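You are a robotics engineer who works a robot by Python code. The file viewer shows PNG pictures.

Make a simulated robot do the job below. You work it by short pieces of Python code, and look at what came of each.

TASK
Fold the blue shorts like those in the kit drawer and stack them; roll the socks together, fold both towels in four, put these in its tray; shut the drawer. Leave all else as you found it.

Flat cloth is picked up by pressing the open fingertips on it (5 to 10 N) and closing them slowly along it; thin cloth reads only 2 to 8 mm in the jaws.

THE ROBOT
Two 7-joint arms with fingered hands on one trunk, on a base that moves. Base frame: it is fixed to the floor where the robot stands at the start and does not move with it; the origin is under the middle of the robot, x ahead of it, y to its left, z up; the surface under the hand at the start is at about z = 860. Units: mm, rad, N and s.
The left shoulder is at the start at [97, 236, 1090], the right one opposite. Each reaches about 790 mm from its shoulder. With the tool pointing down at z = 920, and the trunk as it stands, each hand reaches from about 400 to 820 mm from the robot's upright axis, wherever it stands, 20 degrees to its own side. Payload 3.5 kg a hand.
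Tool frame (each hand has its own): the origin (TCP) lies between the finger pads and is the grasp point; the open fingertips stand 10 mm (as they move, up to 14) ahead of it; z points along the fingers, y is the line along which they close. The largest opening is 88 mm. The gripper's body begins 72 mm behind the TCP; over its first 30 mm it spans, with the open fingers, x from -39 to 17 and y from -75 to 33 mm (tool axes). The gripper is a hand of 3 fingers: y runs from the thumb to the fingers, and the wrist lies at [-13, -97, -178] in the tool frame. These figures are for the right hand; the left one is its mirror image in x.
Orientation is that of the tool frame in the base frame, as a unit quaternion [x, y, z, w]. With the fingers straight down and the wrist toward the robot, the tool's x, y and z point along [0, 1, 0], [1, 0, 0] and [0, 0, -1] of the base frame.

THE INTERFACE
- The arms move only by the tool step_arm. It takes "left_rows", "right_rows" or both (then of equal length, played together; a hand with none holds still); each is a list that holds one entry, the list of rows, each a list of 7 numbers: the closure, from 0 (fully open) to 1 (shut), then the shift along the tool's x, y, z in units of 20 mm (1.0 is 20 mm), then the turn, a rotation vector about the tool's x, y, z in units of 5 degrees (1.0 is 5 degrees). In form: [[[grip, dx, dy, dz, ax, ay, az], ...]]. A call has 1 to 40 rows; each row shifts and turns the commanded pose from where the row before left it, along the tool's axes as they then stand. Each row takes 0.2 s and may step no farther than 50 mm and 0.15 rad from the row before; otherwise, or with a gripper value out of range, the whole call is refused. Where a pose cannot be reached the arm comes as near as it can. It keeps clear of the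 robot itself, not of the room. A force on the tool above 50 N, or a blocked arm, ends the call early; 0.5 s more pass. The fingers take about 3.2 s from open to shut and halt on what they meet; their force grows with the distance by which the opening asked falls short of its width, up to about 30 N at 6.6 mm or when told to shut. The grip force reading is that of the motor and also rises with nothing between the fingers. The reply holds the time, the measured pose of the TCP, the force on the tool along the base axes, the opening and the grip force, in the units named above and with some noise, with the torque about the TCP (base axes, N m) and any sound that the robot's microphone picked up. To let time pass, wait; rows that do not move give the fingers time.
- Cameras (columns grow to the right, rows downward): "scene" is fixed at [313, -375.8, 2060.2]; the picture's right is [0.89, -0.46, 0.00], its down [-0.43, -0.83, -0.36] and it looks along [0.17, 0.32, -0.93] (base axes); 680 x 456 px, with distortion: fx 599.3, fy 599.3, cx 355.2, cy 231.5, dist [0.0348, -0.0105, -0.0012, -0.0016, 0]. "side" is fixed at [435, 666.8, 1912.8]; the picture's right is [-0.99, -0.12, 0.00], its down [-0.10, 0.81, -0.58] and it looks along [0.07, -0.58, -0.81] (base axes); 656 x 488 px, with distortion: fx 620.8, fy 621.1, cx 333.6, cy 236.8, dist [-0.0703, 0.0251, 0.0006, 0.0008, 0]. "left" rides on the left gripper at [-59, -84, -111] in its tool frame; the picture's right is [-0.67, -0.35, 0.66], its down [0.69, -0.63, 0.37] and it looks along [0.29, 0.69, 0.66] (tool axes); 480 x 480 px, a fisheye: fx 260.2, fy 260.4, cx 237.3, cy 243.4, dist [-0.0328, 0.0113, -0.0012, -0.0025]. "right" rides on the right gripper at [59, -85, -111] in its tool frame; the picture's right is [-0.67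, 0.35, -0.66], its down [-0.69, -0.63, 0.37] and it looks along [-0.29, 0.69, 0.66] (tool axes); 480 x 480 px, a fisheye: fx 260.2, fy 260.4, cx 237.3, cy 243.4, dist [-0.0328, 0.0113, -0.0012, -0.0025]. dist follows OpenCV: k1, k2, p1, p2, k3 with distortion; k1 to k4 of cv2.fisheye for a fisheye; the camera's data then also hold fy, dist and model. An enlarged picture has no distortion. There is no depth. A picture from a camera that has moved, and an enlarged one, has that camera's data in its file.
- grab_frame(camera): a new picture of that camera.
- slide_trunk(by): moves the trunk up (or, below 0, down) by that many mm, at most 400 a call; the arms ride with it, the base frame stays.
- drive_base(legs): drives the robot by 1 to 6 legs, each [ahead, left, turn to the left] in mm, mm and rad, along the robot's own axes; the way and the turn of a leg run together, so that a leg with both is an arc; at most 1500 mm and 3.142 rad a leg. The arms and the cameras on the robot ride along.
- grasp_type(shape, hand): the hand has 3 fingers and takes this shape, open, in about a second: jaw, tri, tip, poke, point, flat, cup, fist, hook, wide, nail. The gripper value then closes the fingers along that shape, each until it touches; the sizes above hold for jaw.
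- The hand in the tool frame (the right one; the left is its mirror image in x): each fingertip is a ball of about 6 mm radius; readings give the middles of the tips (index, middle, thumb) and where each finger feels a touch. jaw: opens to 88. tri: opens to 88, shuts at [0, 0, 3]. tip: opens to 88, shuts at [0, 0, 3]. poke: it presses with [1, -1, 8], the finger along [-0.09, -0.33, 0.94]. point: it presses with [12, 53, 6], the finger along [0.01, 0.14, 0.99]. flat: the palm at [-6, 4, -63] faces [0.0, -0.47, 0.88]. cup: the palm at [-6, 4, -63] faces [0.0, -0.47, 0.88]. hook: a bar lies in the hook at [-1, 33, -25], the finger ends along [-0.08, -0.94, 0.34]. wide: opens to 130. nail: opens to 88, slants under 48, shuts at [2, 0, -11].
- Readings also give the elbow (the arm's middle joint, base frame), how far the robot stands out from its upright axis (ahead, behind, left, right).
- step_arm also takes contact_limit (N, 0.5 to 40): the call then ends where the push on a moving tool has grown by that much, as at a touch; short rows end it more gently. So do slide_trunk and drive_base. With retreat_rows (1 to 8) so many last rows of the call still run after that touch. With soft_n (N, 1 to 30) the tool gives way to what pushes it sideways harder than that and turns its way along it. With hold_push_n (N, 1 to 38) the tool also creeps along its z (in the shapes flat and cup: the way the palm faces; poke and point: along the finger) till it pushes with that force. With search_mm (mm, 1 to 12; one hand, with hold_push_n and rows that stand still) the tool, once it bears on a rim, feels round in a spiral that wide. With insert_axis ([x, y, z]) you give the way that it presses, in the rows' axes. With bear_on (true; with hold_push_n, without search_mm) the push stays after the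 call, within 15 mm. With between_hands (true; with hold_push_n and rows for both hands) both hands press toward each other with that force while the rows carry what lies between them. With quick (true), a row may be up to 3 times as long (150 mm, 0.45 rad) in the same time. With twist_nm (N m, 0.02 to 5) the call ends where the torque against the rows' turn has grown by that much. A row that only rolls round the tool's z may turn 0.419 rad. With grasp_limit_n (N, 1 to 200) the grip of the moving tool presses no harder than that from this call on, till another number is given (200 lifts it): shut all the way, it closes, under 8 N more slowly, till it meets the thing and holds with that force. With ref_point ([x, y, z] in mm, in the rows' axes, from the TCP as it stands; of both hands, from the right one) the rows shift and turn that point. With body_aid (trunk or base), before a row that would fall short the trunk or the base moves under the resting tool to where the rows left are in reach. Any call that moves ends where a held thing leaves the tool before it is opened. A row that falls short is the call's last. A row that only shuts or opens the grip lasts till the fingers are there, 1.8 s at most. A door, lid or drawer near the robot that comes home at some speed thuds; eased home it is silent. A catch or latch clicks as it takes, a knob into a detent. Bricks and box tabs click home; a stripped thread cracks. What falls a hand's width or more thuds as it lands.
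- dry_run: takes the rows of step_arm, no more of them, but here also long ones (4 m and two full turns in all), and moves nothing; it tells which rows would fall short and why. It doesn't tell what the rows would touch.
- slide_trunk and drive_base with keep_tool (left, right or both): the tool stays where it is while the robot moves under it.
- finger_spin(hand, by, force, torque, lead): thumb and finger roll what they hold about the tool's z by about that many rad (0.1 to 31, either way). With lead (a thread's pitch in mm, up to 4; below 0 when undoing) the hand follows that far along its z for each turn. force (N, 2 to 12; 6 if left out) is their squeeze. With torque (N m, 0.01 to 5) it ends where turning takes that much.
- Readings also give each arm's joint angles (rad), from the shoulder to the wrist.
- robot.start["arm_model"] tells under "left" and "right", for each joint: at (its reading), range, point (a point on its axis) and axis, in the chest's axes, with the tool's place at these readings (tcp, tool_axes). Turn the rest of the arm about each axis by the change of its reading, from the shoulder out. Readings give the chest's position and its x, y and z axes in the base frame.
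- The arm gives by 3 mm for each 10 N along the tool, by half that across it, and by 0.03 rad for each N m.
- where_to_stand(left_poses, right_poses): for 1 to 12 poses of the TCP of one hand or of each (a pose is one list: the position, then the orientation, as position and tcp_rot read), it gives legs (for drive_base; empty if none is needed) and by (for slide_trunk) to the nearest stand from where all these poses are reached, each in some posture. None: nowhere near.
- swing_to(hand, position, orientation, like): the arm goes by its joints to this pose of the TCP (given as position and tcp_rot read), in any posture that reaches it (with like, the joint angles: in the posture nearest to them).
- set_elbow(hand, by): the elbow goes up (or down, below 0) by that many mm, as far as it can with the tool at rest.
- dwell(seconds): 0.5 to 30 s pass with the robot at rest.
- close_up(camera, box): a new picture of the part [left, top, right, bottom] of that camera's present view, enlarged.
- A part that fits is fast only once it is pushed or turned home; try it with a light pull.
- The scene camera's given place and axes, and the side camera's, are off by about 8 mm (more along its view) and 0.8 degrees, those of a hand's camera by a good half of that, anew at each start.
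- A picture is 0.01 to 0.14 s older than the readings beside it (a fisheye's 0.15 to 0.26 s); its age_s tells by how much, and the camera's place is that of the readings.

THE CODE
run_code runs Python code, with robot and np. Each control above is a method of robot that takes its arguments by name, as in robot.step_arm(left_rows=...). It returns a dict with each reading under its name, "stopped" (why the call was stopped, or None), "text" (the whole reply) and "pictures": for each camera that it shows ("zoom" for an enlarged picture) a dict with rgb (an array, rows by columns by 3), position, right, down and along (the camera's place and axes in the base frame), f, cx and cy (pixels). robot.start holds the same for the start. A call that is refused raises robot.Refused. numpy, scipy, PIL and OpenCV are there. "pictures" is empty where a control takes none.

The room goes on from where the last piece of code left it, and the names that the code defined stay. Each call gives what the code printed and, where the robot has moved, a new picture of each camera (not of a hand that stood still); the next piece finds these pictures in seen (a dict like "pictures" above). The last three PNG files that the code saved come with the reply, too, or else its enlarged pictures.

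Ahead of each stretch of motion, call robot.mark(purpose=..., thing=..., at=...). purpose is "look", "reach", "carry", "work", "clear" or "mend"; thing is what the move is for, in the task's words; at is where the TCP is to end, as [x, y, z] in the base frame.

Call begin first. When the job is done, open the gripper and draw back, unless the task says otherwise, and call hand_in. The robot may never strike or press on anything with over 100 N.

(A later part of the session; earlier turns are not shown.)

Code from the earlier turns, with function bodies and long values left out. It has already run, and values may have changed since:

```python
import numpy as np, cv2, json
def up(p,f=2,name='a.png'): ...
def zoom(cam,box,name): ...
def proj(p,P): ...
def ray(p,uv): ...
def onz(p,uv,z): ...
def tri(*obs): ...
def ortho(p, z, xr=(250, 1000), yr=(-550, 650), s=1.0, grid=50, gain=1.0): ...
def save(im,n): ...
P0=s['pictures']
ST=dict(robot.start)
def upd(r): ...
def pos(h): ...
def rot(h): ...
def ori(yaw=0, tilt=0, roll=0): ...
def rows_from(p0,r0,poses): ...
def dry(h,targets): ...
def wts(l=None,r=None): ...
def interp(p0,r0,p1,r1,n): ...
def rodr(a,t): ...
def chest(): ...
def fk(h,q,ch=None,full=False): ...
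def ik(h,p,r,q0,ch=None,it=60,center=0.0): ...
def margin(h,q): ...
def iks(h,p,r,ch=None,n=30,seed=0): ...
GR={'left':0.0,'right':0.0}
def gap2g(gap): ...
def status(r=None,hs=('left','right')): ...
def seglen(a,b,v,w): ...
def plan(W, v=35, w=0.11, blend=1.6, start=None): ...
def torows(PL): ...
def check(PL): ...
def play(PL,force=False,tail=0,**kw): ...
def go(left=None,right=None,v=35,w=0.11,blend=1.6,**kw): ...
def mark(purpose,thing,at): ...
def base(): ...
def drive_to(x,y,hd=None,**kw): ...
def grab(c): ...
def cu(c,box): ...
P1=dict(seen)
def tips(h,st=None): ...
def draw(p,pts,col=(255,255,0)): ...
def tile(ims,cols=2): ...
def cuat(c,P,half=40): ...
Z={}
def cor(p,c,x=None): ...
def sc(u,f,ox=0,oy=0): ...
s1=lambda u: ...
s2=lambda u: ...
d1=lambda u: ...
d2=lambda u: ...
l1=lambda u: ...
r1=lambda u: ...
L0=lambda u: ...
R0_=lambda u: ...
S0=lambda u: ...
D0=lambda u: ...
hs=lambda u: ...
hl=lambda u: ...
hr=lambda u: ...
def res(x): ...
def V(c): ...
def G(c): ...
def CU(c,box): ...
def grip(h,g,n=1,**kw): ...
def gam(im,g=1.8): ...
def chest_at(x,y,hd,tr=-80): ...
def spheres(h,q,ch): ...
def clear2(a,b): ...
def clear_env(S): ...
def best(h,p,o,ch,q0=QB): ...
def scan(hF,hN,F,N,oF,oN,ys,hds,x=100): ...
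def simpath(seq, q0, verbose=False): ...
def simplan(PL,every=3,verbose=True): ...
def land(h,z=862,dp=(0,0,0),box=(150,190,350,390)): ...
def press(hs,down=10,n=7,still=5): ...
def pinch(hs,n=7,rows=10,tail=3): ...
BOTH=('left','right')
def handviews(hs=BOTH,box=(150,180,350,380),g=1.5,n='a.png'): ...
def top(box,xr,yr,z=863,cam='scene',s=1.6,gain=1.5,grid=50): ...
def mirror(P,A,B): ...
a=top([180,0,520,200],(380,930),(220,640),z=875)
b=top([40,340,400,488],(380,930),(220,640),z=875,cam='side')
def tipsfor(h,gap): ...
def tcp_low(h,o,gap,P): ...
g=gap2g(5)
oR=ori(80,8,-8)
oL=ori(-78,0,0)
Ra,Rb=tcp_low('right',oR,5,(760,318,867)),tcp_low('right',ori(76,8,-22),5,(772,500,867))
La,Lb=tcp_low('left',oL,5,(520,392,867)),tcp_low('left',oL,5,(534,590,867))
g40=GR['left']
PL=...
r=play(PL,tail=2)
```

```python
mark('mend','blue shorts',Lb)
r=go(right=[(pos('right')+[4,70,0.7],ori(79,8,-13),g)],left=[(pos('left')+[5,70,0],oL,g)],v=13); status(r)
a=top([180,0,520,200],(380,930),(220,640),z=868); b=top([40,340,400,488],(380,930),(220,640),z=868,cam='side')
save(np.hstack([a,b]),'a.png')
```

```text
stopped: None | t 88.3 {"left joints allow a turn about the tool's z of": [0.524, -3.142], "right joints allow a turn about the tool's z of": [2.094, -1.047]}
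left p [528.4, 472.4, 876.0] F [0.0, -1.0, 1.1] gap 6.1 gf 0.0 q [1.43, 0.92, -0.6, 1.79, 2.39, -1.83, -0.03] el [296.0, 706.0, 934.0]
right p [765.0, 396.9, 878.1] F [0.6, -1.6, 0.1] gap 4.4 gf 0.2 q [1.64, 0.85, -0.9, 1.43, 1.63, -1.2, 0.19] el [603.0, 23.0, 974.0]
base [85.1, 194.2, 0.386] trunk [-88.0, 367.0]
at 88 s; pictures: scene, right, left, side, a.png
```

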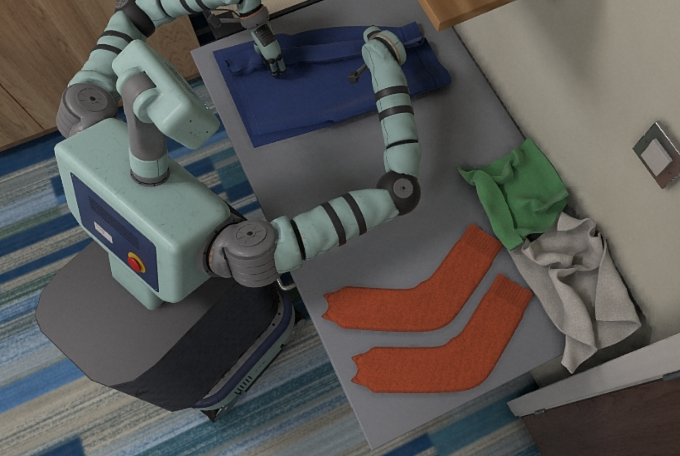

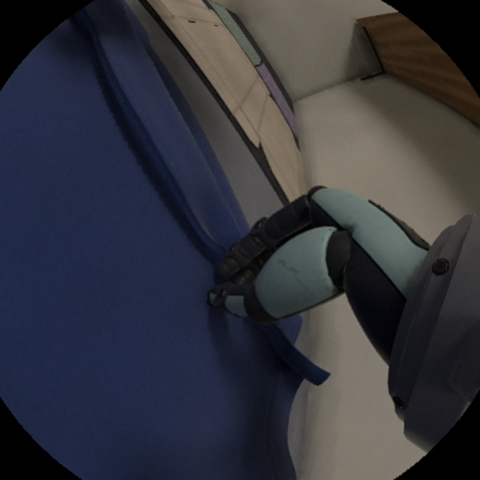

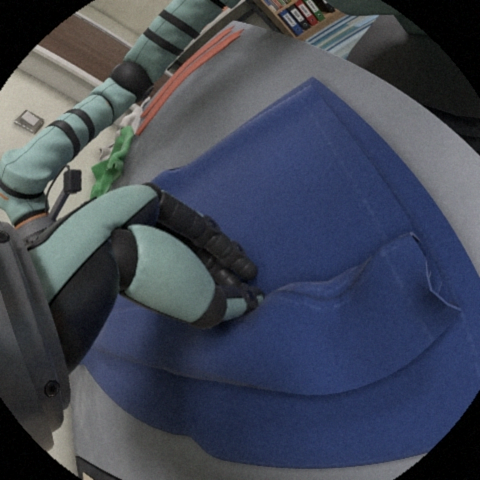

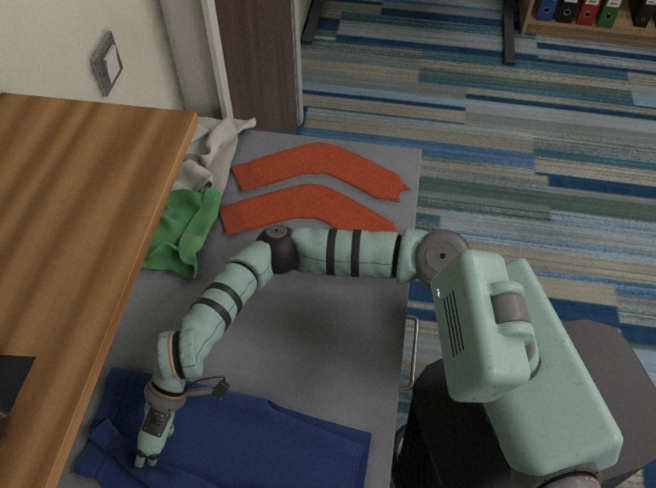

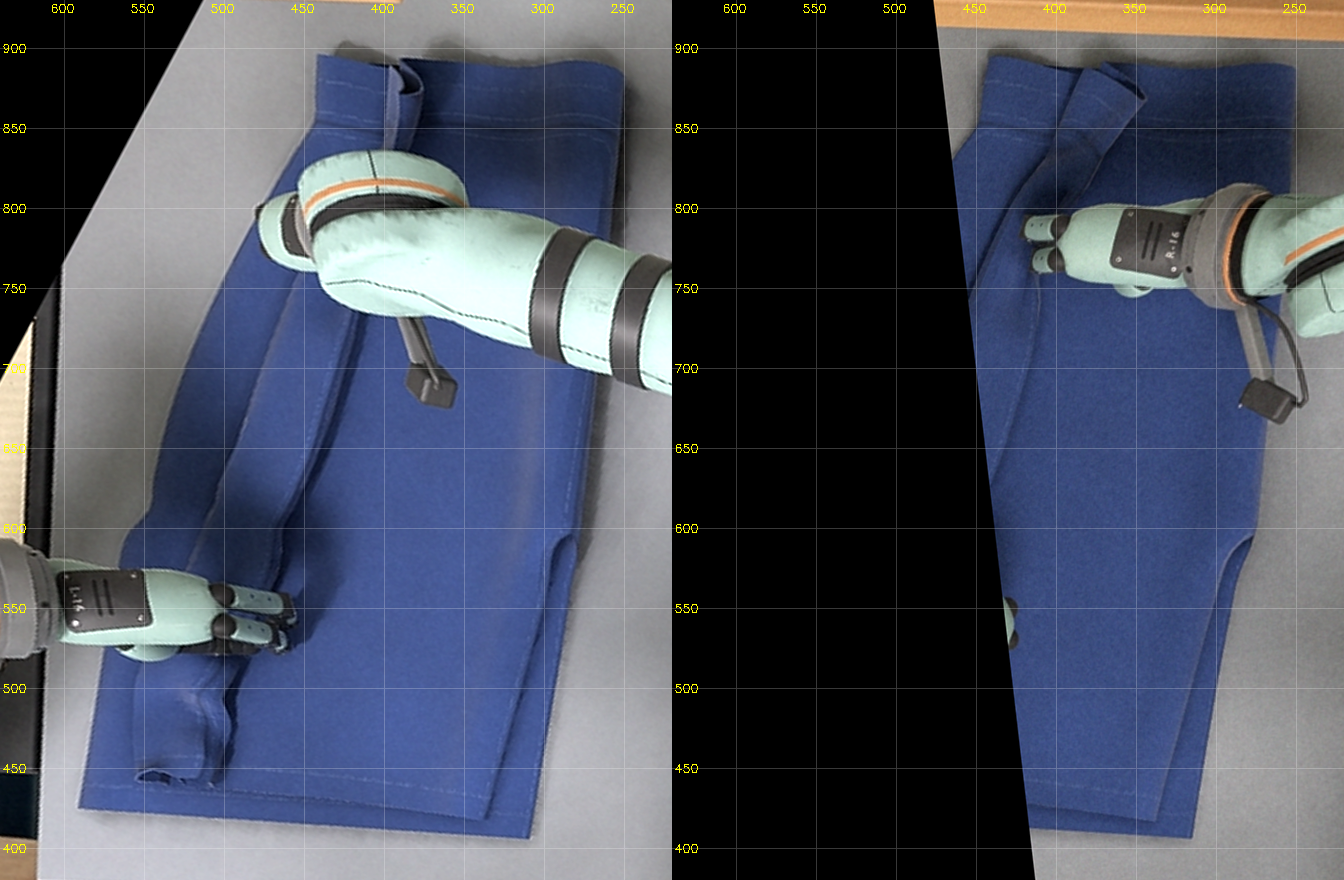

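```python
mark('mend','blue shorts',[520,610,930])
r=go(right=[((778,495,879),ori(76,8,-22),g),((770,512,885),ori(74,8,-24),g),((740,500,960),ori(60,8,-20),g)],left=[((528,585,876),oL,g),((526,602,882),oL,g),((510,610,960),ori(-60,0),g)],v=15,blend=1.2); status(r)
a=top([180,0,520,200],(380,930),(220,640),z=868); save(a,'a.png')
```

```text
stopped: None | t 92.7 {"left joints allow a turn about the tool's z of": [0.349, -3.142], "right joints allow a turn about the tool's z of": [1.396, -0.873]}
left p [511.1, 609.1, 960.7] F [-0.8, 1.3, -0.6] gap 6.1 gf 0.2 q [1.47, 1.25, -0.51, 1.64, 2.61, -1.92, 0.01] el [226.0, 749.0, 999.0]
right p [740.0, 499.5, 960.0] F [0.9, 1.0, 1.1] gap 4.4 gf 0.1 q [1.96, 0.52, -1.0, 1.18, 1.36, -1.5, 0.77] el [579.0, 147.0, 1035.0]
base [85.1, 194.2, 0.386] trunk [-88.0, 367.0]
at 93 s; pictures: scene, right, left, side, a.png
```

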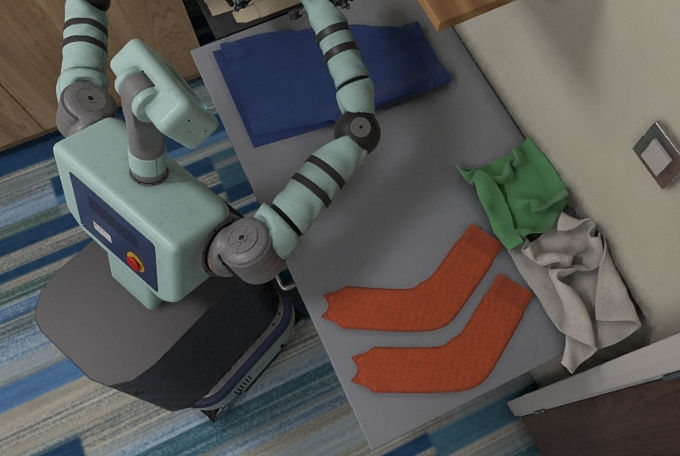

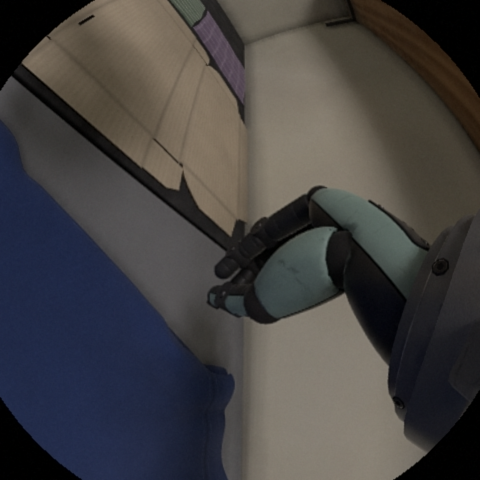

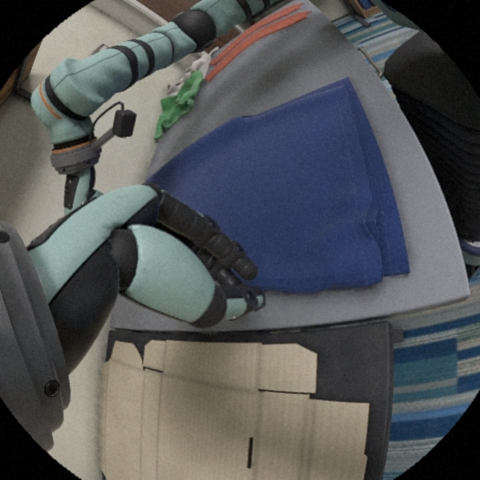

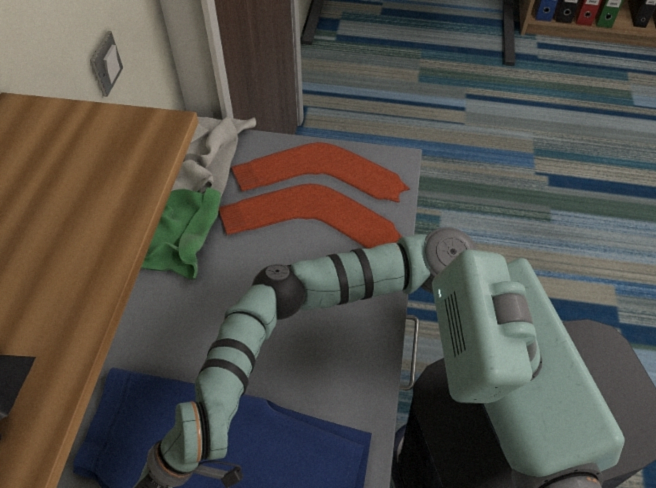

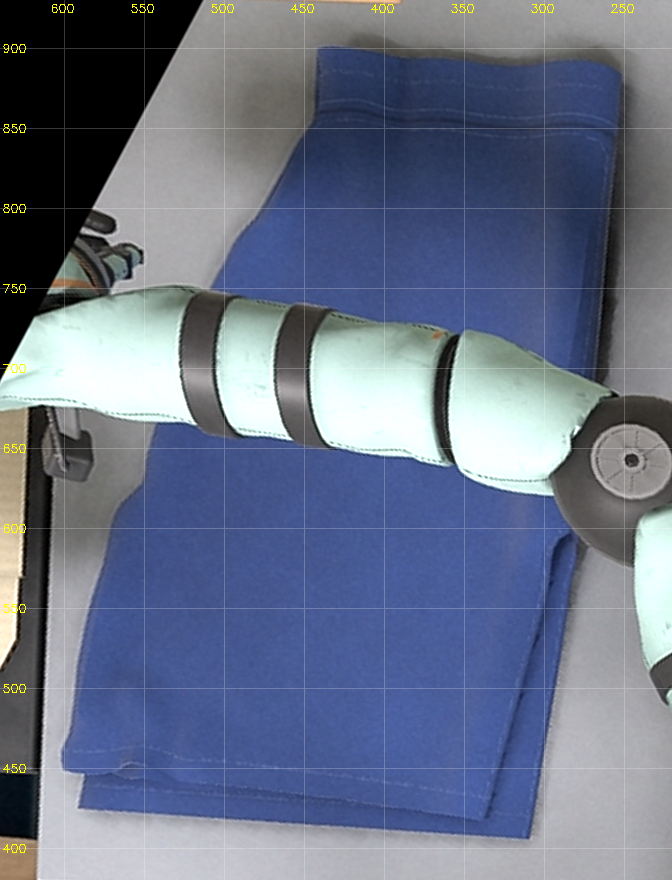

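```python
L1=cor(P1['left'],'left'); L0c=cor(P0['left'],'left'); Lnow=V('left')
print('right foot tip',onz(L1,(434,214),25).round(), onz(cor(Z['l1'],'left'),sc((370,602),1.5),25).round())
print('left foot tip',onz(cor(Z['r1'],'right'),sc((922,500),1.5,720),25).round(), onz(cor(Z['r1'],'right'),sc((935,476),1.5,720),25).round())
print('side table near corner',tri((Lnow,(391,322)),(cor(Z['s1'],'scene'),(76,80))))
print('cabinet foot',onz(L1,(215,399),0).round(),onz(V('scene'),(195,75),0).round(),onz(V('scene'),(0,150),0).round())
save(ortho(L1,20,(-300,1000),(-500,1400),0.6,grid=100,gain=1.6),'a.png')
z=CU('left',[300,230,480,480]); save(gam(z['rgb'],1.8),'b.png')
```

```text
right foot tip [ 483. -348.   25.] [ 474. -341.   25.]
left foot tip [516. 587.  25.] [586. 641.  25.]
side table near corner (array([451.7, 628.5, 851.9]), [0.2, 0.2])
cabinet foot [ 473. 1231.    0.] [ 401. 1223.    0.] [-388. 1249.    0.]
at 93 s; pictures: a.png, b.png
```

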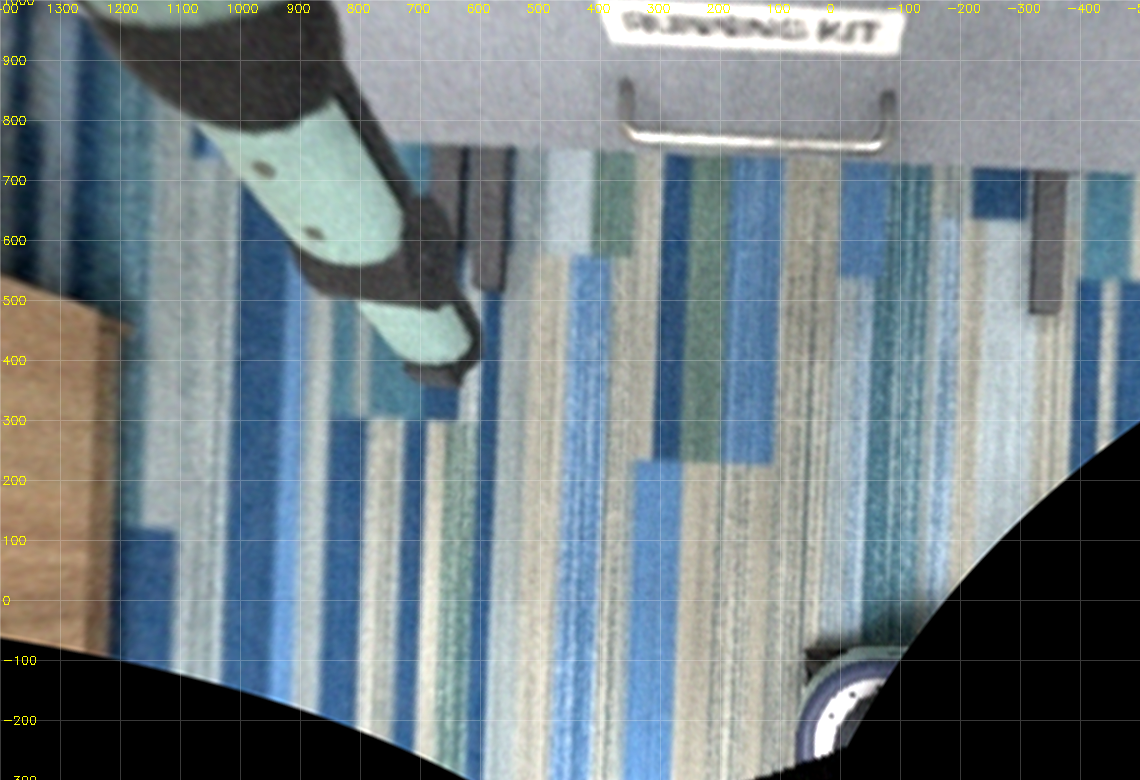

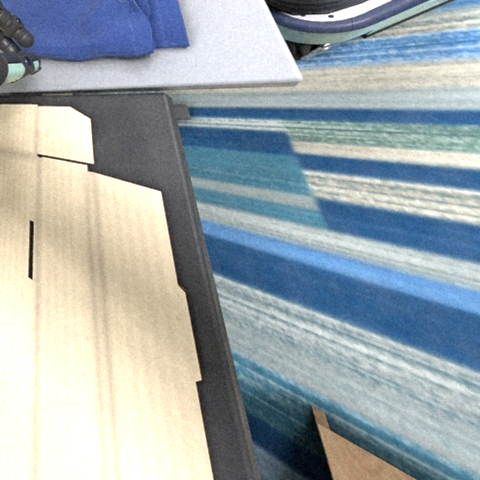

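```python
mark('reach','blue shorts',[853,345,872])
r=drive_to(118,350,np.radians(-2)); status(r)
a=top([180,0,520,200],(380,930),(220,640),z=868); b=top([40,340,400,488],(380,930),(220,640),z=868,cam='side')
save(np.hstack([a,b]),'a.png')
```

```text
stopped: None | t 94.8 {}
left p [677.2, 554.1, 959.8] F [-0.6, -0.1, 1.6] gap 6.1 gf 0.1 q [1.47, 1.25, -0.5, 1.64, 2.61, -1.92, 0.01] el [475.0, 800.0, 998.0]
right p [840.1, 358.7, 959.2] F [0.6, -0.8, 1.6] gap 4.4 gf 0.1 q [1.96, 0.51, -1.0, 1.18, 1.36, -1.5, 0.77] el [546.0, 105.0, 1035.0]
base [118.0, 355.9, -0.041] trunk [-88.0, 366.0]
at 95 s; pictures: scene, right, left, side, a.png
```

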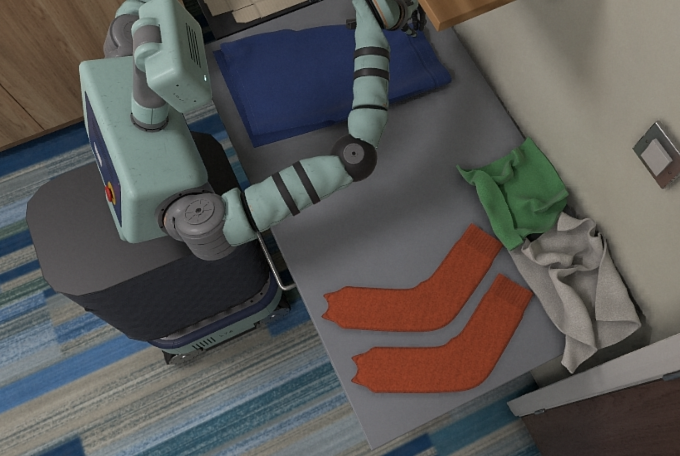

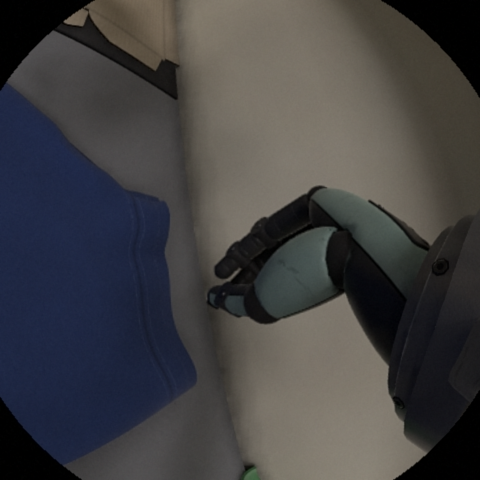

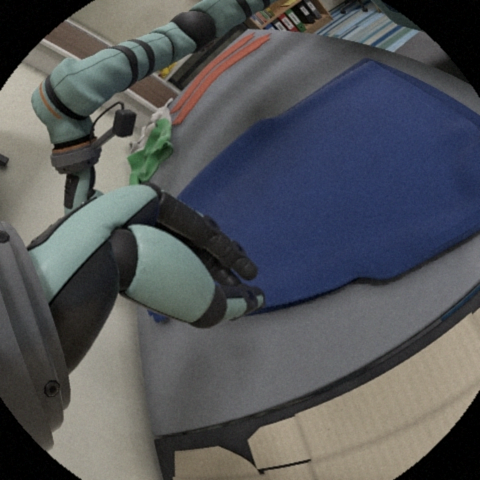

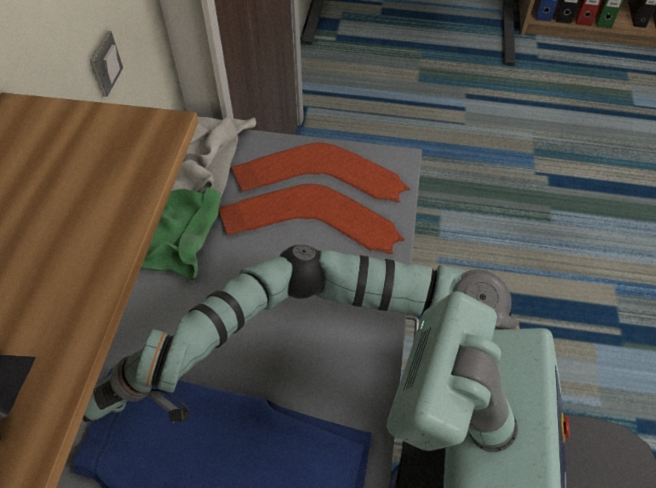

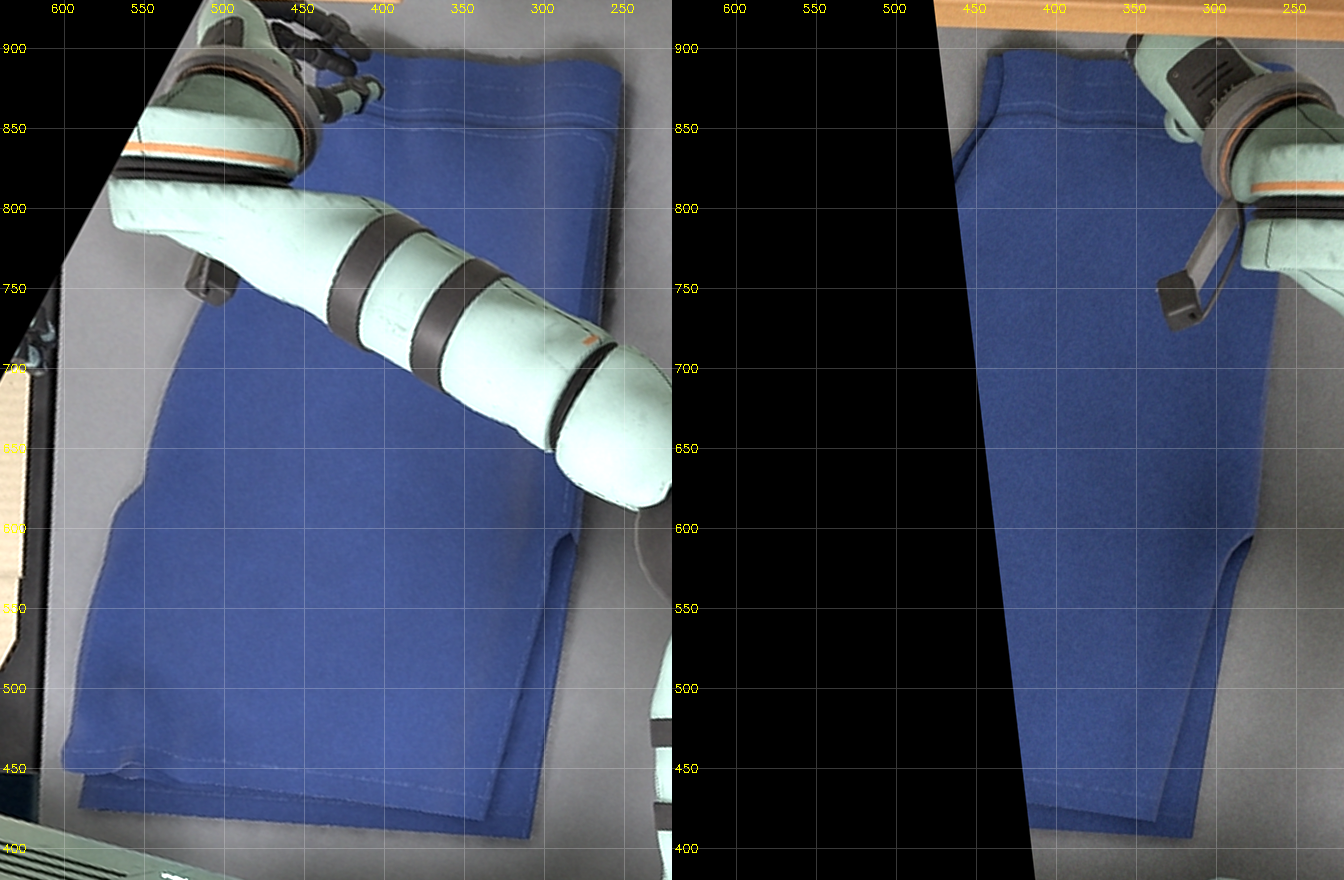

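```python
g=gap2g(56); oR=ori(18); oL=ori(-26); Rg=np.array([845,279,872.]); Lg=np.array([853,418,872.])
PL=plan({'right':[(Rg+[-5,5,60],ori(22),g),(Rg+[0,0,24],oR,g)],'left':[(Lg+[-20,25,65],oL,g),(Lg+[0,0,24],oL,g)]},v=28,blend=2.5)
print(check(PL),simplan(PL,verbose=False))
mark('reach','blue shorts',Rg)
r=play(PL,tail=2); status(r)
save(tile([land('left',868,box=(130,170,370,410)),land('right',868,box=(130,170,370,410))]),'a.png')
```

```text
['every row is in reach'] [45.26 81.59  0.3 ]
stopped: None | t 98.7 {'left_mean force': [-0.47, 0.11, 0.77], 'right_mean force': [0.19, -0.22, 1.76], "left joints allow a turn about the tool's z of": [0.873, -1.396], "right joints allow a turn about the tool's z of": [1.222, -0.873]}
left p [852.4, 417.8, 896.6] F [-0.3, -0.7, 0.4] gap 54.7 gf 0.1 q [1.75, 0.74, -0.88, 1.19, 1.6, -1.52, 0.81] el [559.0, 653.0, 995.0]
right p [844.5, 279.0, 896.4] F [0.0, -0.5, 1.4] gap 56.4 gf 0.0 q [1.81, 0.64, -0.93, 1.14, 1.55, -1.53, 0.95] el [542.0, 55.0, 1001.0]
base [118.0, 355.9, -0.041] trunk [-88.0, 366.0]
at 99 s; pictures: scene, right, left, side, a.png
```

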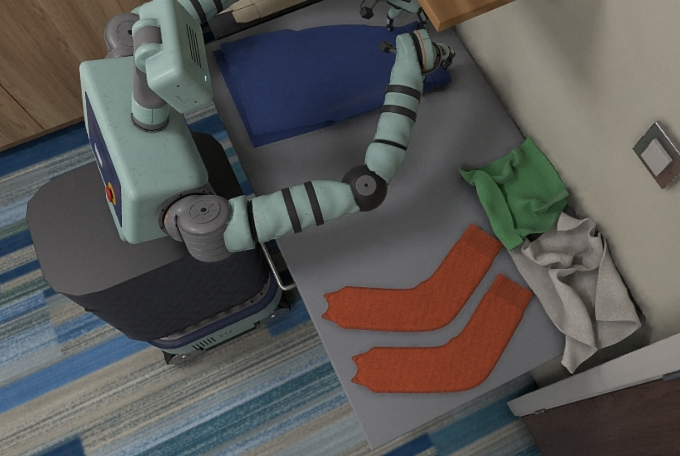

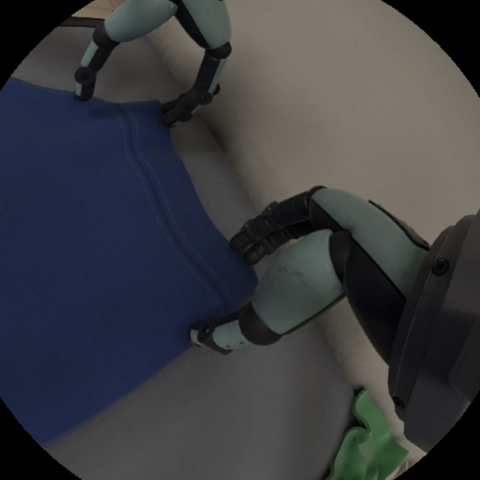

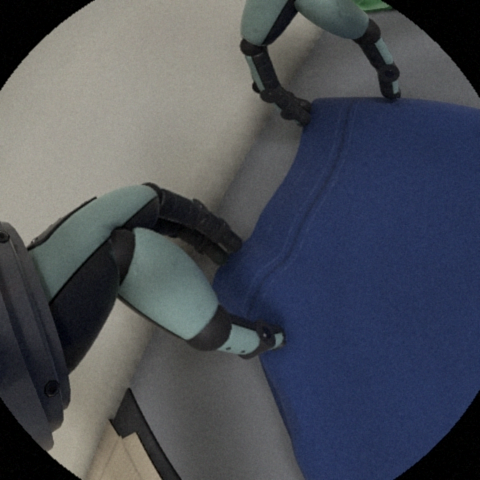

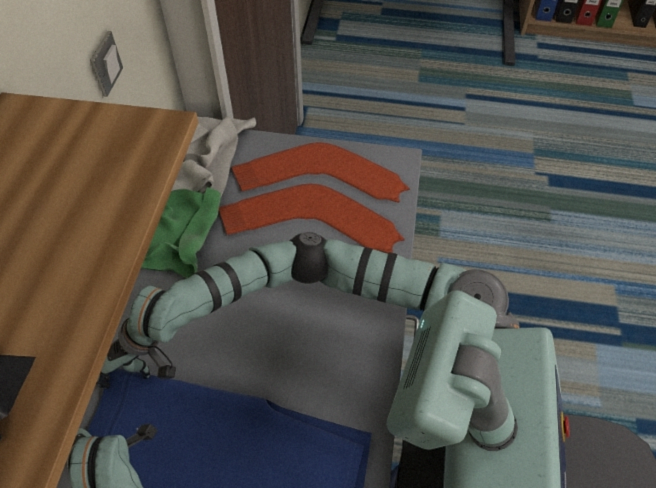

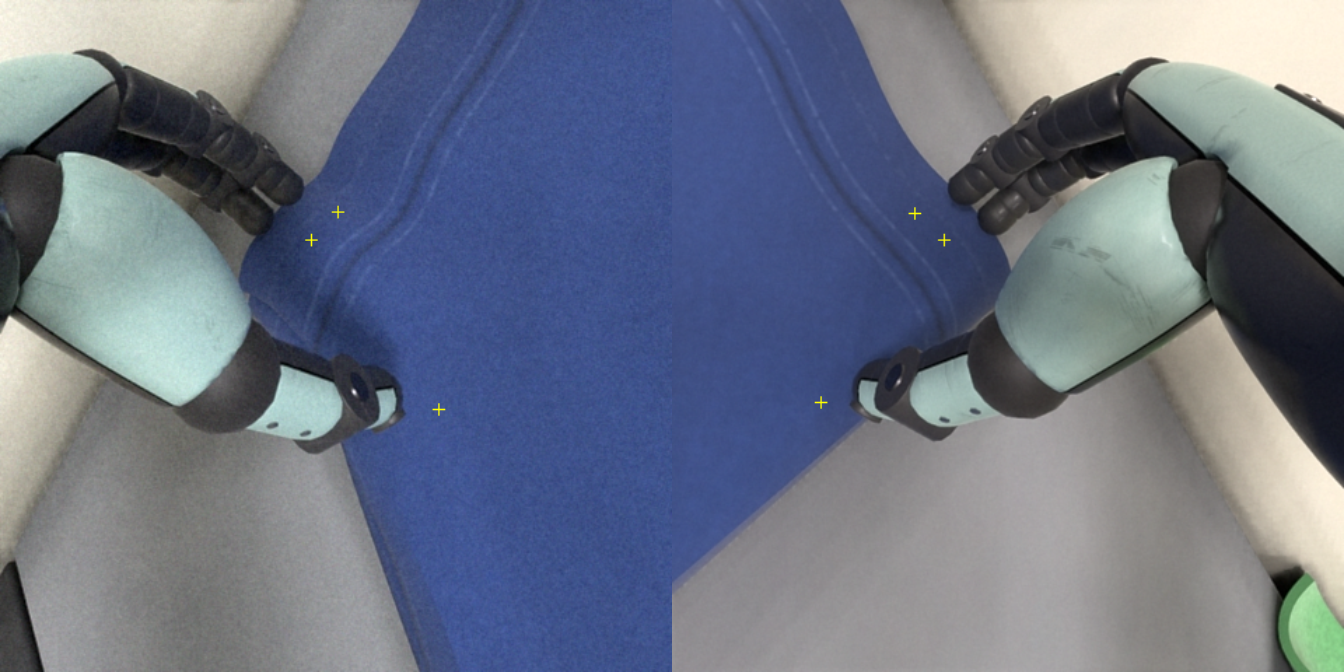

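```python
mark('reach','blue shorts',Rg)
r=press(BOTH,18,8,6); status(r)
r=pinch(BOTH,8,9,2); status(r); print(ST['left_fingertips'],ST['right_fingertips'])
handviews(box=(130,170,370,410))
a=top([180,0,520,200],(380,930),(220,640),z=868); b=top([40,340,400,488],(380,930),(220,640),z=868,cam='side')
save(np.hstack([a,b]),'b.png')
```

```text
stopped: None | t 100.7 {'left_mean force': [0.88, 1.44, 4.68], 'right_mean force': [-0.25, -0.15, 2.39], "left joints allow a turn about the tool's z of": [0.873, -1.571], "right joints allow a turn about the tool's z of": [1.222, -0.873]}
left p [852.5, 417.5, 874.0] F [0.7, 2.2, 7.5] gap 54.7 gf 0.0 q [1.71, 0.74, -0.88, 1.21, 1.55, -1.47, 0.81] el [557.0, 656.0, 982.0]
right p [843.9, 279.3, 876.1] F [-0.2, -0.6, 2.8] gap 56.4 gf 0.0 q [1.77, 0.64, -0.94, 1.16, 1.51, -1.5, 0.95] el [541.0, 53.0, 989.0]
base [118.0, 356.0, -0.041] trunk [-88.0, 366.0]
stopped: None | t 107.8 {'left_mean force': [2.06, -0.55, 7.68], 'right_mean force': [0.25, 1.08, 7.41], "left joints allow a turn about the tool's z of": [0.873, -1.571], "right joints allow a turn about the tool's z of": [1.222, -0.873]}
left p [851.2, 416.6, 872.7] F [0.0, -1.4, 7.7] gap 7.8 gf 29.3 q [1.7, 0.73, -0.88, 1.21, 1.55, -1.47, 0.8] el [557.0, 656.0, 980.0]
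right p [842.9, 279.3, 871.2] F [-0.4, 0.9, 7.5] gap 7.1 gf 30.6 q [1.76, 0.63, -0.94, 1.16, 1.5, -1.49, 0.95] el [541.0, 53.0, 986.0]
base [118.0, 355.9, -0.041] trunk [-88.0, 366.0]
[[-3.5, 10.4, 2.5], [10.1, 10.1, 1.4], [-3.8, -2.2, -0.1]] [[6.6, 10.4, 2.7], [-8.3, 8.5, 2.0], [1.3, 0.3, -1.4]]
at 109 s; pictures: scene, right, left, side, a.png, b.png
```

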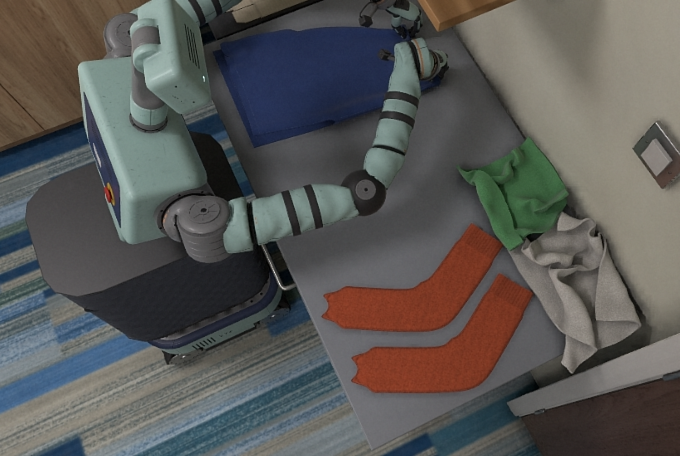

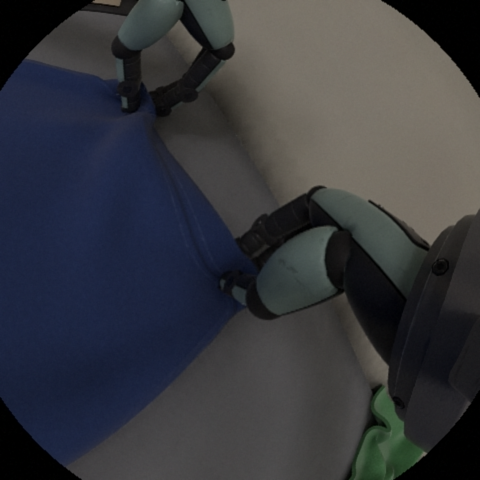

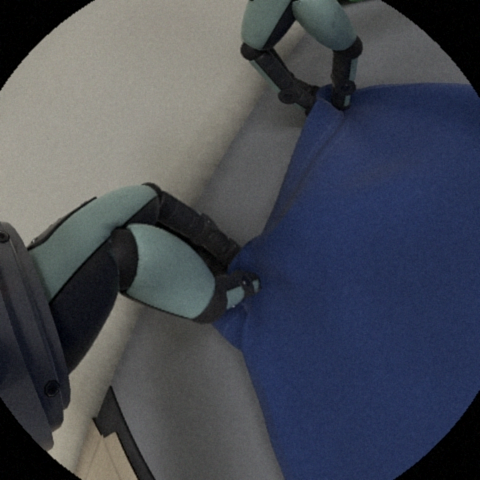

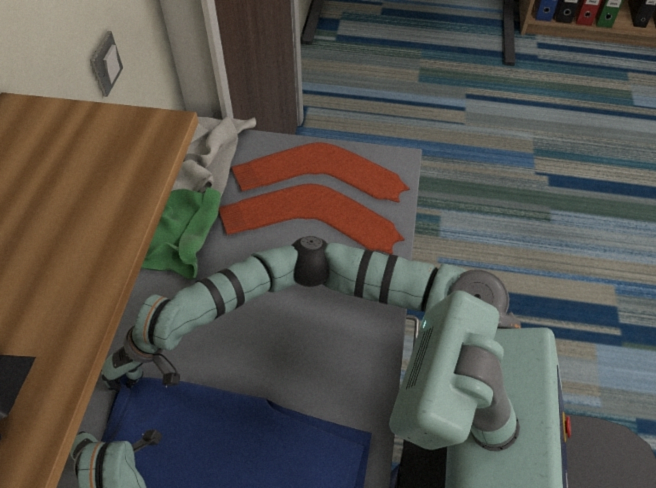

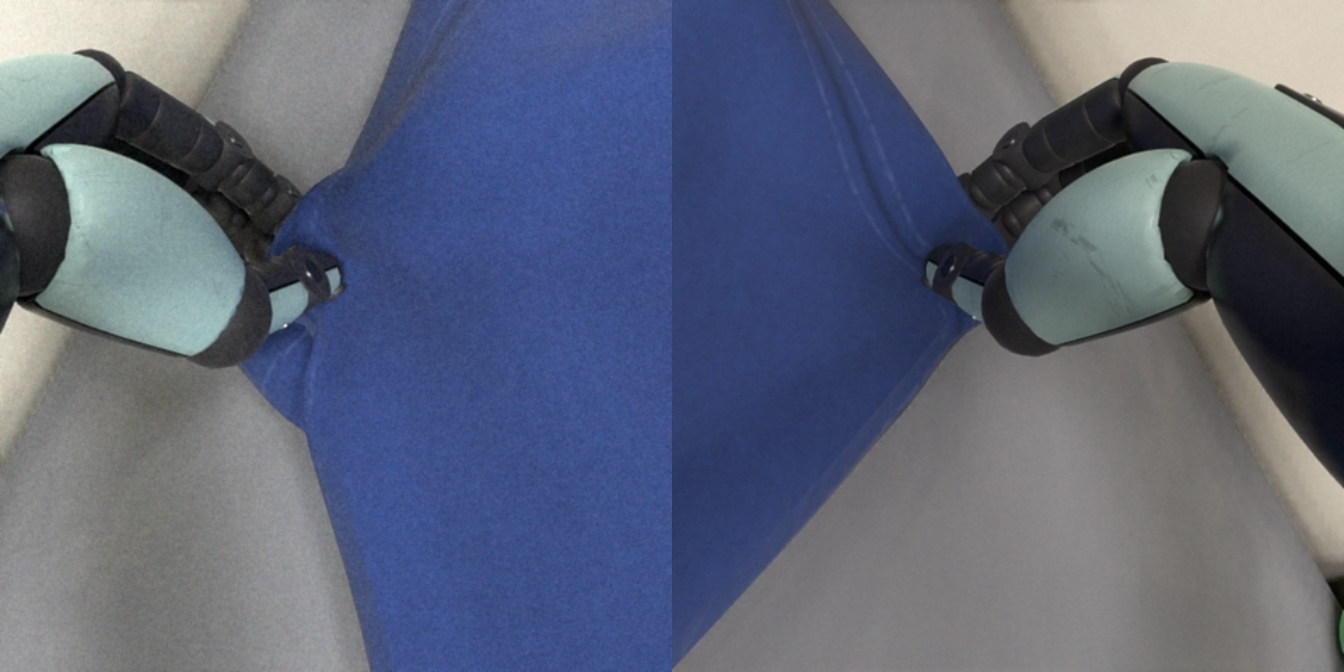

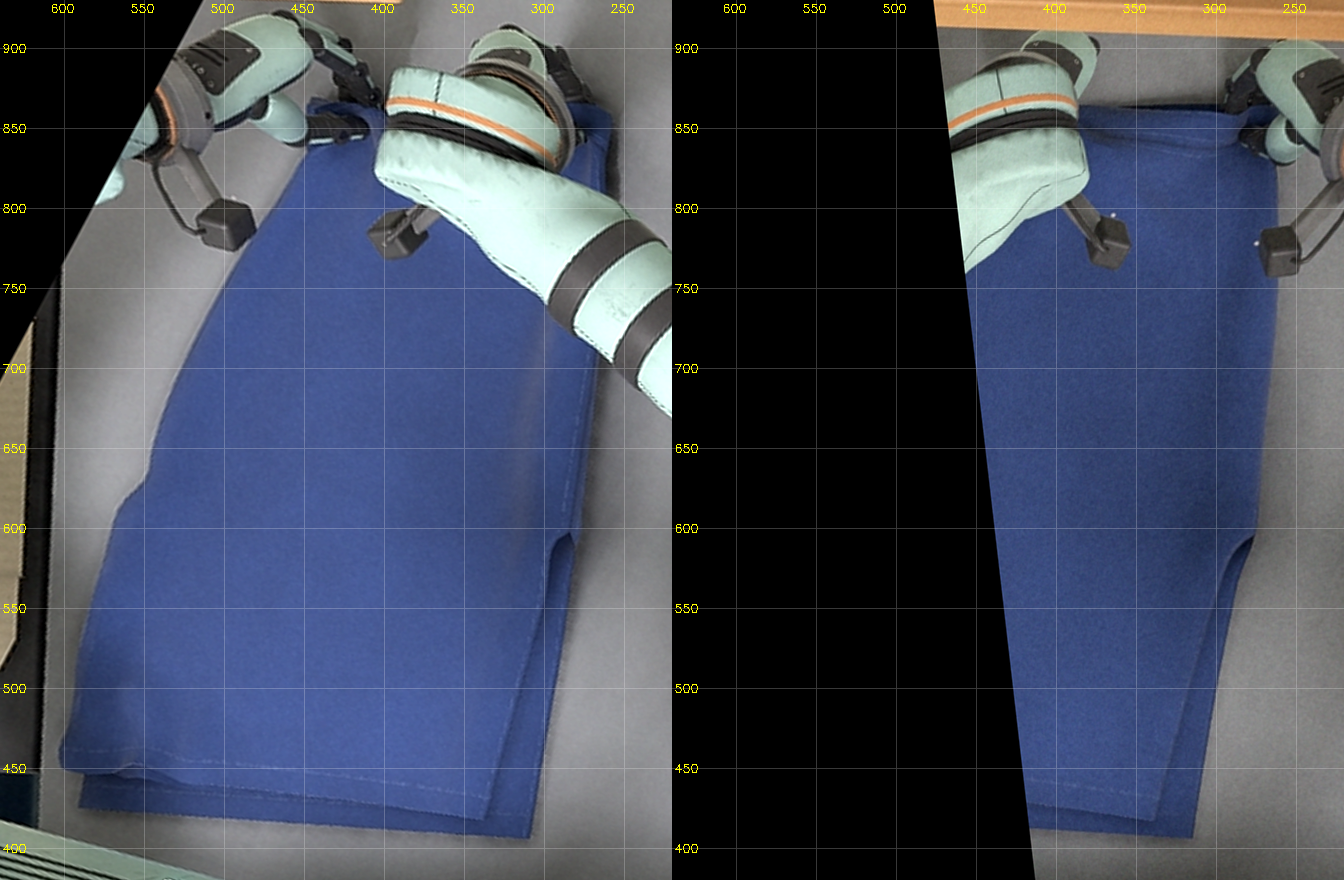

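```python
Rt=np.r_[mirror(pos('right'),(619,360),(619+7.3,459.7)),888]; Lt=np.r_[mirror(pos('left'),(619,360),(619+7.3,459.7)),888]; print(Rt,Lt)
mark('work','blue shorts',Rt)
pR,pL=pos('right'),pos('left')
PL=plan({'right':[(pR+[-22,2,70],ori(18,5),1),(pR+[-135,10,170],ori(18,18),1)],'left':[(pL+[-22,2,70],ori(-26,5),1),(pL+[-135,10,170],ori(-26,18),1)]},v=24,blend=4)
print(check(PL),simplan(PL,verbose=False))
r=play(PL); status(r)
```

```text
[385.73327203 312.77359192 888.        ] [397.5206939  449.81824408 888.        ]
['every row is in reach'] [45.33 66.57  0.58]
stopped: None | t 111.3 {"left joints allow a turn about the tool's z of": [1.745, -1.92], "right joints allow a turn about the tool's z of": [1.745, -2.094]}
left p [717.5, 426.9, 1039.0] F [0.6, -2.5, -0.9] gap 5.8 gf 30.2 q [1.82, 1.12, -0.75, 1.95, 1.67, -1.65, 1.33] el [512.0, 748.0, 1051.0]
right p [709.7, 289.5, 1037.2] F [1.9, 2.2, -0.7] gap 4.4 gf 30.1 q [1.93, 0.96, -0.86, 1.91, 1.62, -1.77, 1.54] el [506.0, -22.0, 1064.0]
base [118.0, 355.9, -0.041] trunk [-88.0, 366.0]
at 111 s; pictures: scene, right, left, side
```

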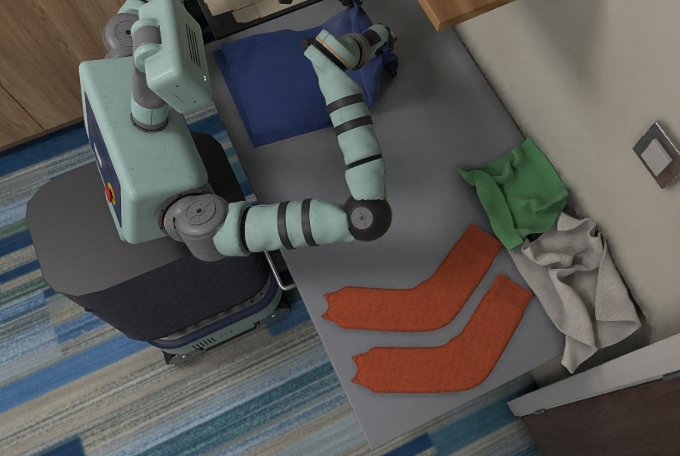

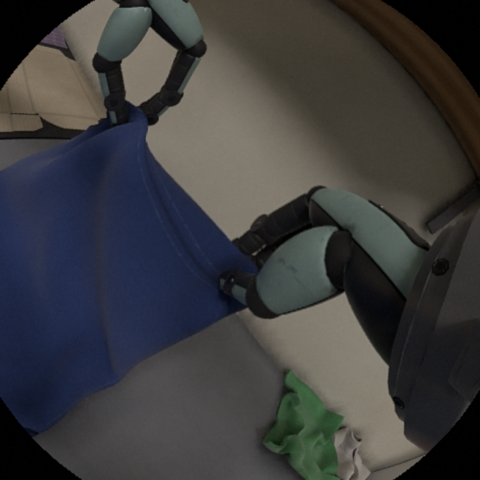

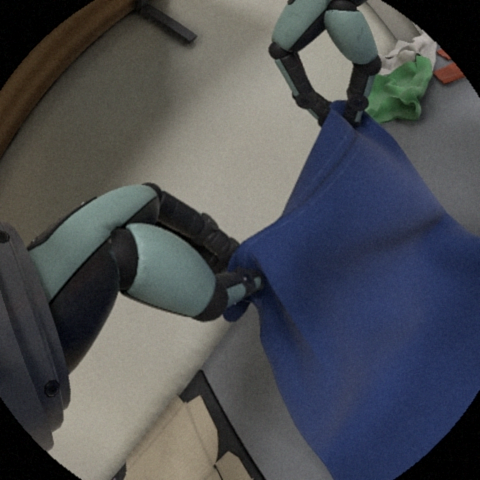

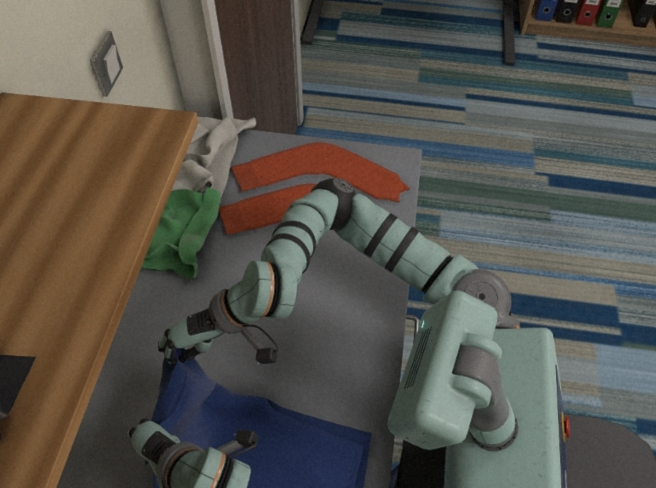

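```python
save(gam(CU('scene',[310,0,430,110])['rgb'],2.0),'a.png'); save(gam(CU('side',[110,320,290,488])['rgb'],2.0),'b.png')
handviews(box=(180,150,360,330),g=1.9,n='c.png')
```

```text
at 112 s; pictures: a.png, b.png, c.png
```

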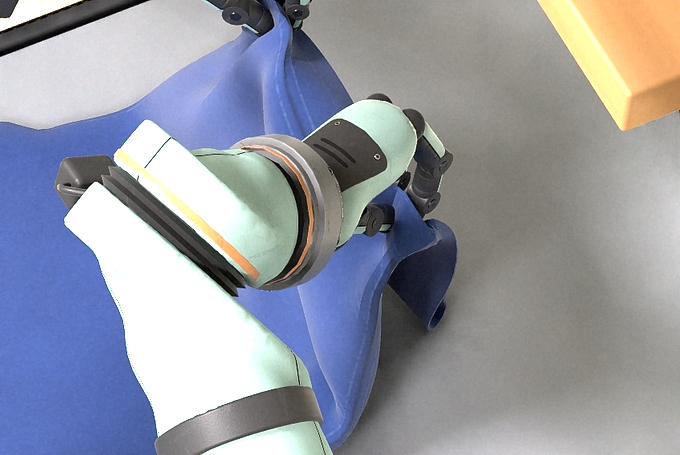

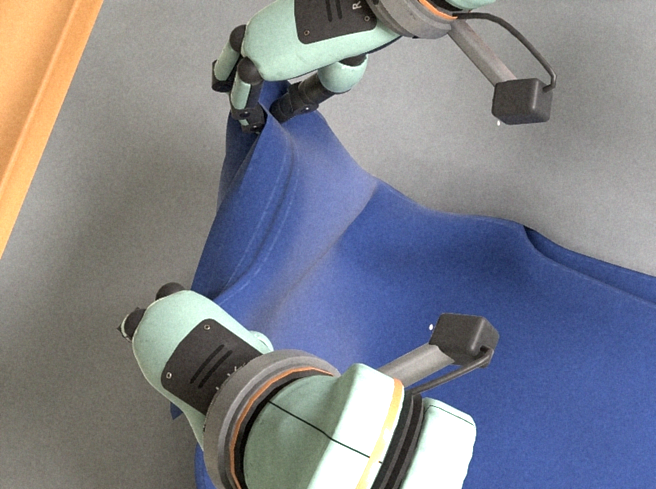

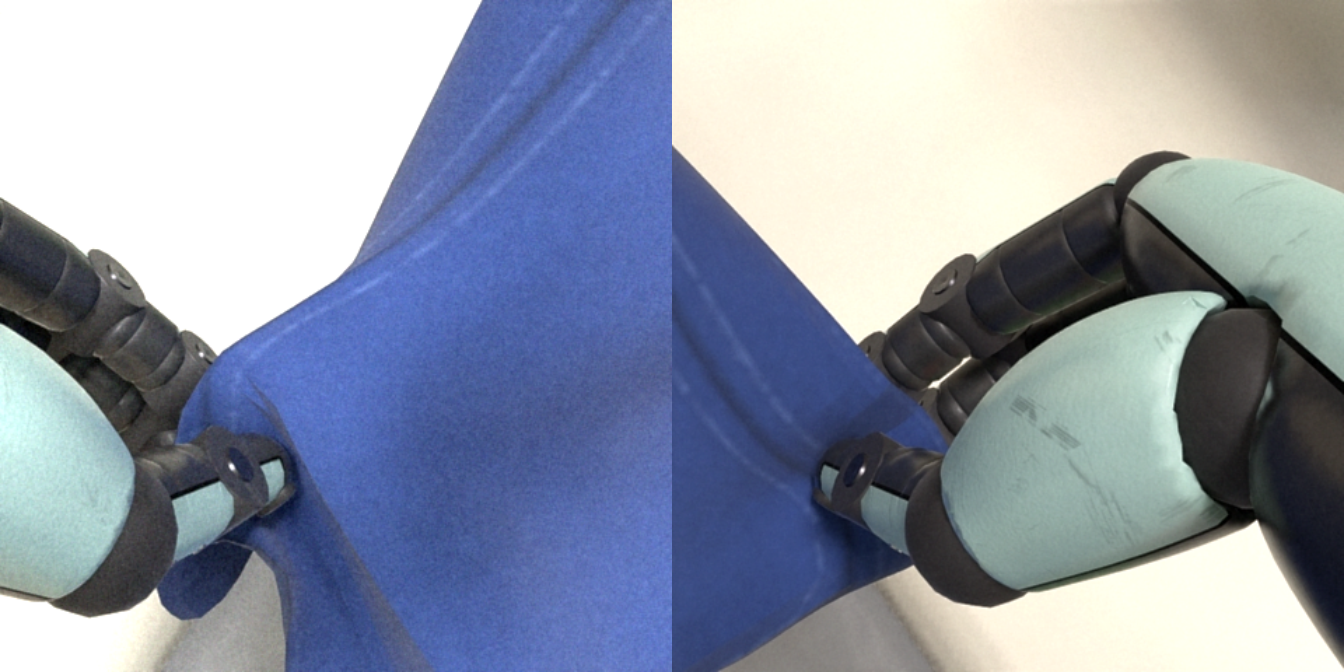

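```python
mark('work','blue shorts',Rt)
r=drive_to(-62,369,np.radians(-2.3)); status(r)
pR,pL=pos('right'),pos('left')
for tl_ in (20,35):
    PL=plan({'right':[((pR+Rt)/2+[-12,0,12],ori(18,(18+tl_)/2),1),(Rt,ori(18,tl_),1)],'left':[((pL+Lt)/2+[-12,0,12],ori(-26,(18+tl_)/2),1),(Lt,ori(-26,tl_),1)]},v=22,blend=4)
    print([c[:200] for c in check(PL)],simplan(PL,verbose=False))
save(gam(CU('scene',[230,0,430,150])['rgb'],1.8),'a.png'); save(gam(CU('side',[150,330,370,488])['rgb'],2.0),'b.png')
```

```text
stopped: None | t 113.5 {}
left p [538.9, 439.7, 1040.3] F [1.7, -1.7, -1.1] gap 5.8 gf 29.7 q [1.82, 1.12, -0.75, 1.95, 1.67, -1.65, 1.33] el [336.0, 760.0, 1051.0]
right p [530.4, 302.6, 1038.3] F [1.7, 2.2, -0.6] gap 4.4 gf 30.1 q [1.93, 0.96, -0.86, 1.91, 1.61, -1.76, 1.55] el [329.0, -10.0, 1064.0]
base [-58.2, 369.4, -0.037] trunk [-89.0, 366.0]
['left hand would fall short: row 9, 10, 11, 12 (row 9: joint 4 at its end (1 is at the shoulder); short by 8.0 mm and 0.0 rad; the last pose is in reach with the trunk moved by 50.0 mm; with body_aid t', 'right hand would fall short: row 11, 12 (row 11: joint 4 at its end (1 is at the shoulder); short by 16.0 mm and 0.0 rad; the last pose is in reach with the trunk moved by 50.0 mm; with body_aid the r'] [ 55.88 -10.16   0.02]
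['left hand would fall short: row 8, 9, 10, 11, 12 (row 8: joint 4 at its end (1 is at the shoulder); short by 17.0 mm and 0.017 rad; the last pose is in reach with the trunk moved by 50.0 mm; with body', 'right hand would fall short: row 9, 10, 11, 12 (row 9: joint 4 at its end (1 is at the shoulder); short by 18.0 mm and 0.017 rad; the last pose is in reach with the trunk moved by 100.0 mm; with body_'] [43.9  15.54  0.02]
at 114 s; pictures: scene, right, left, side, a.png, b.png
```

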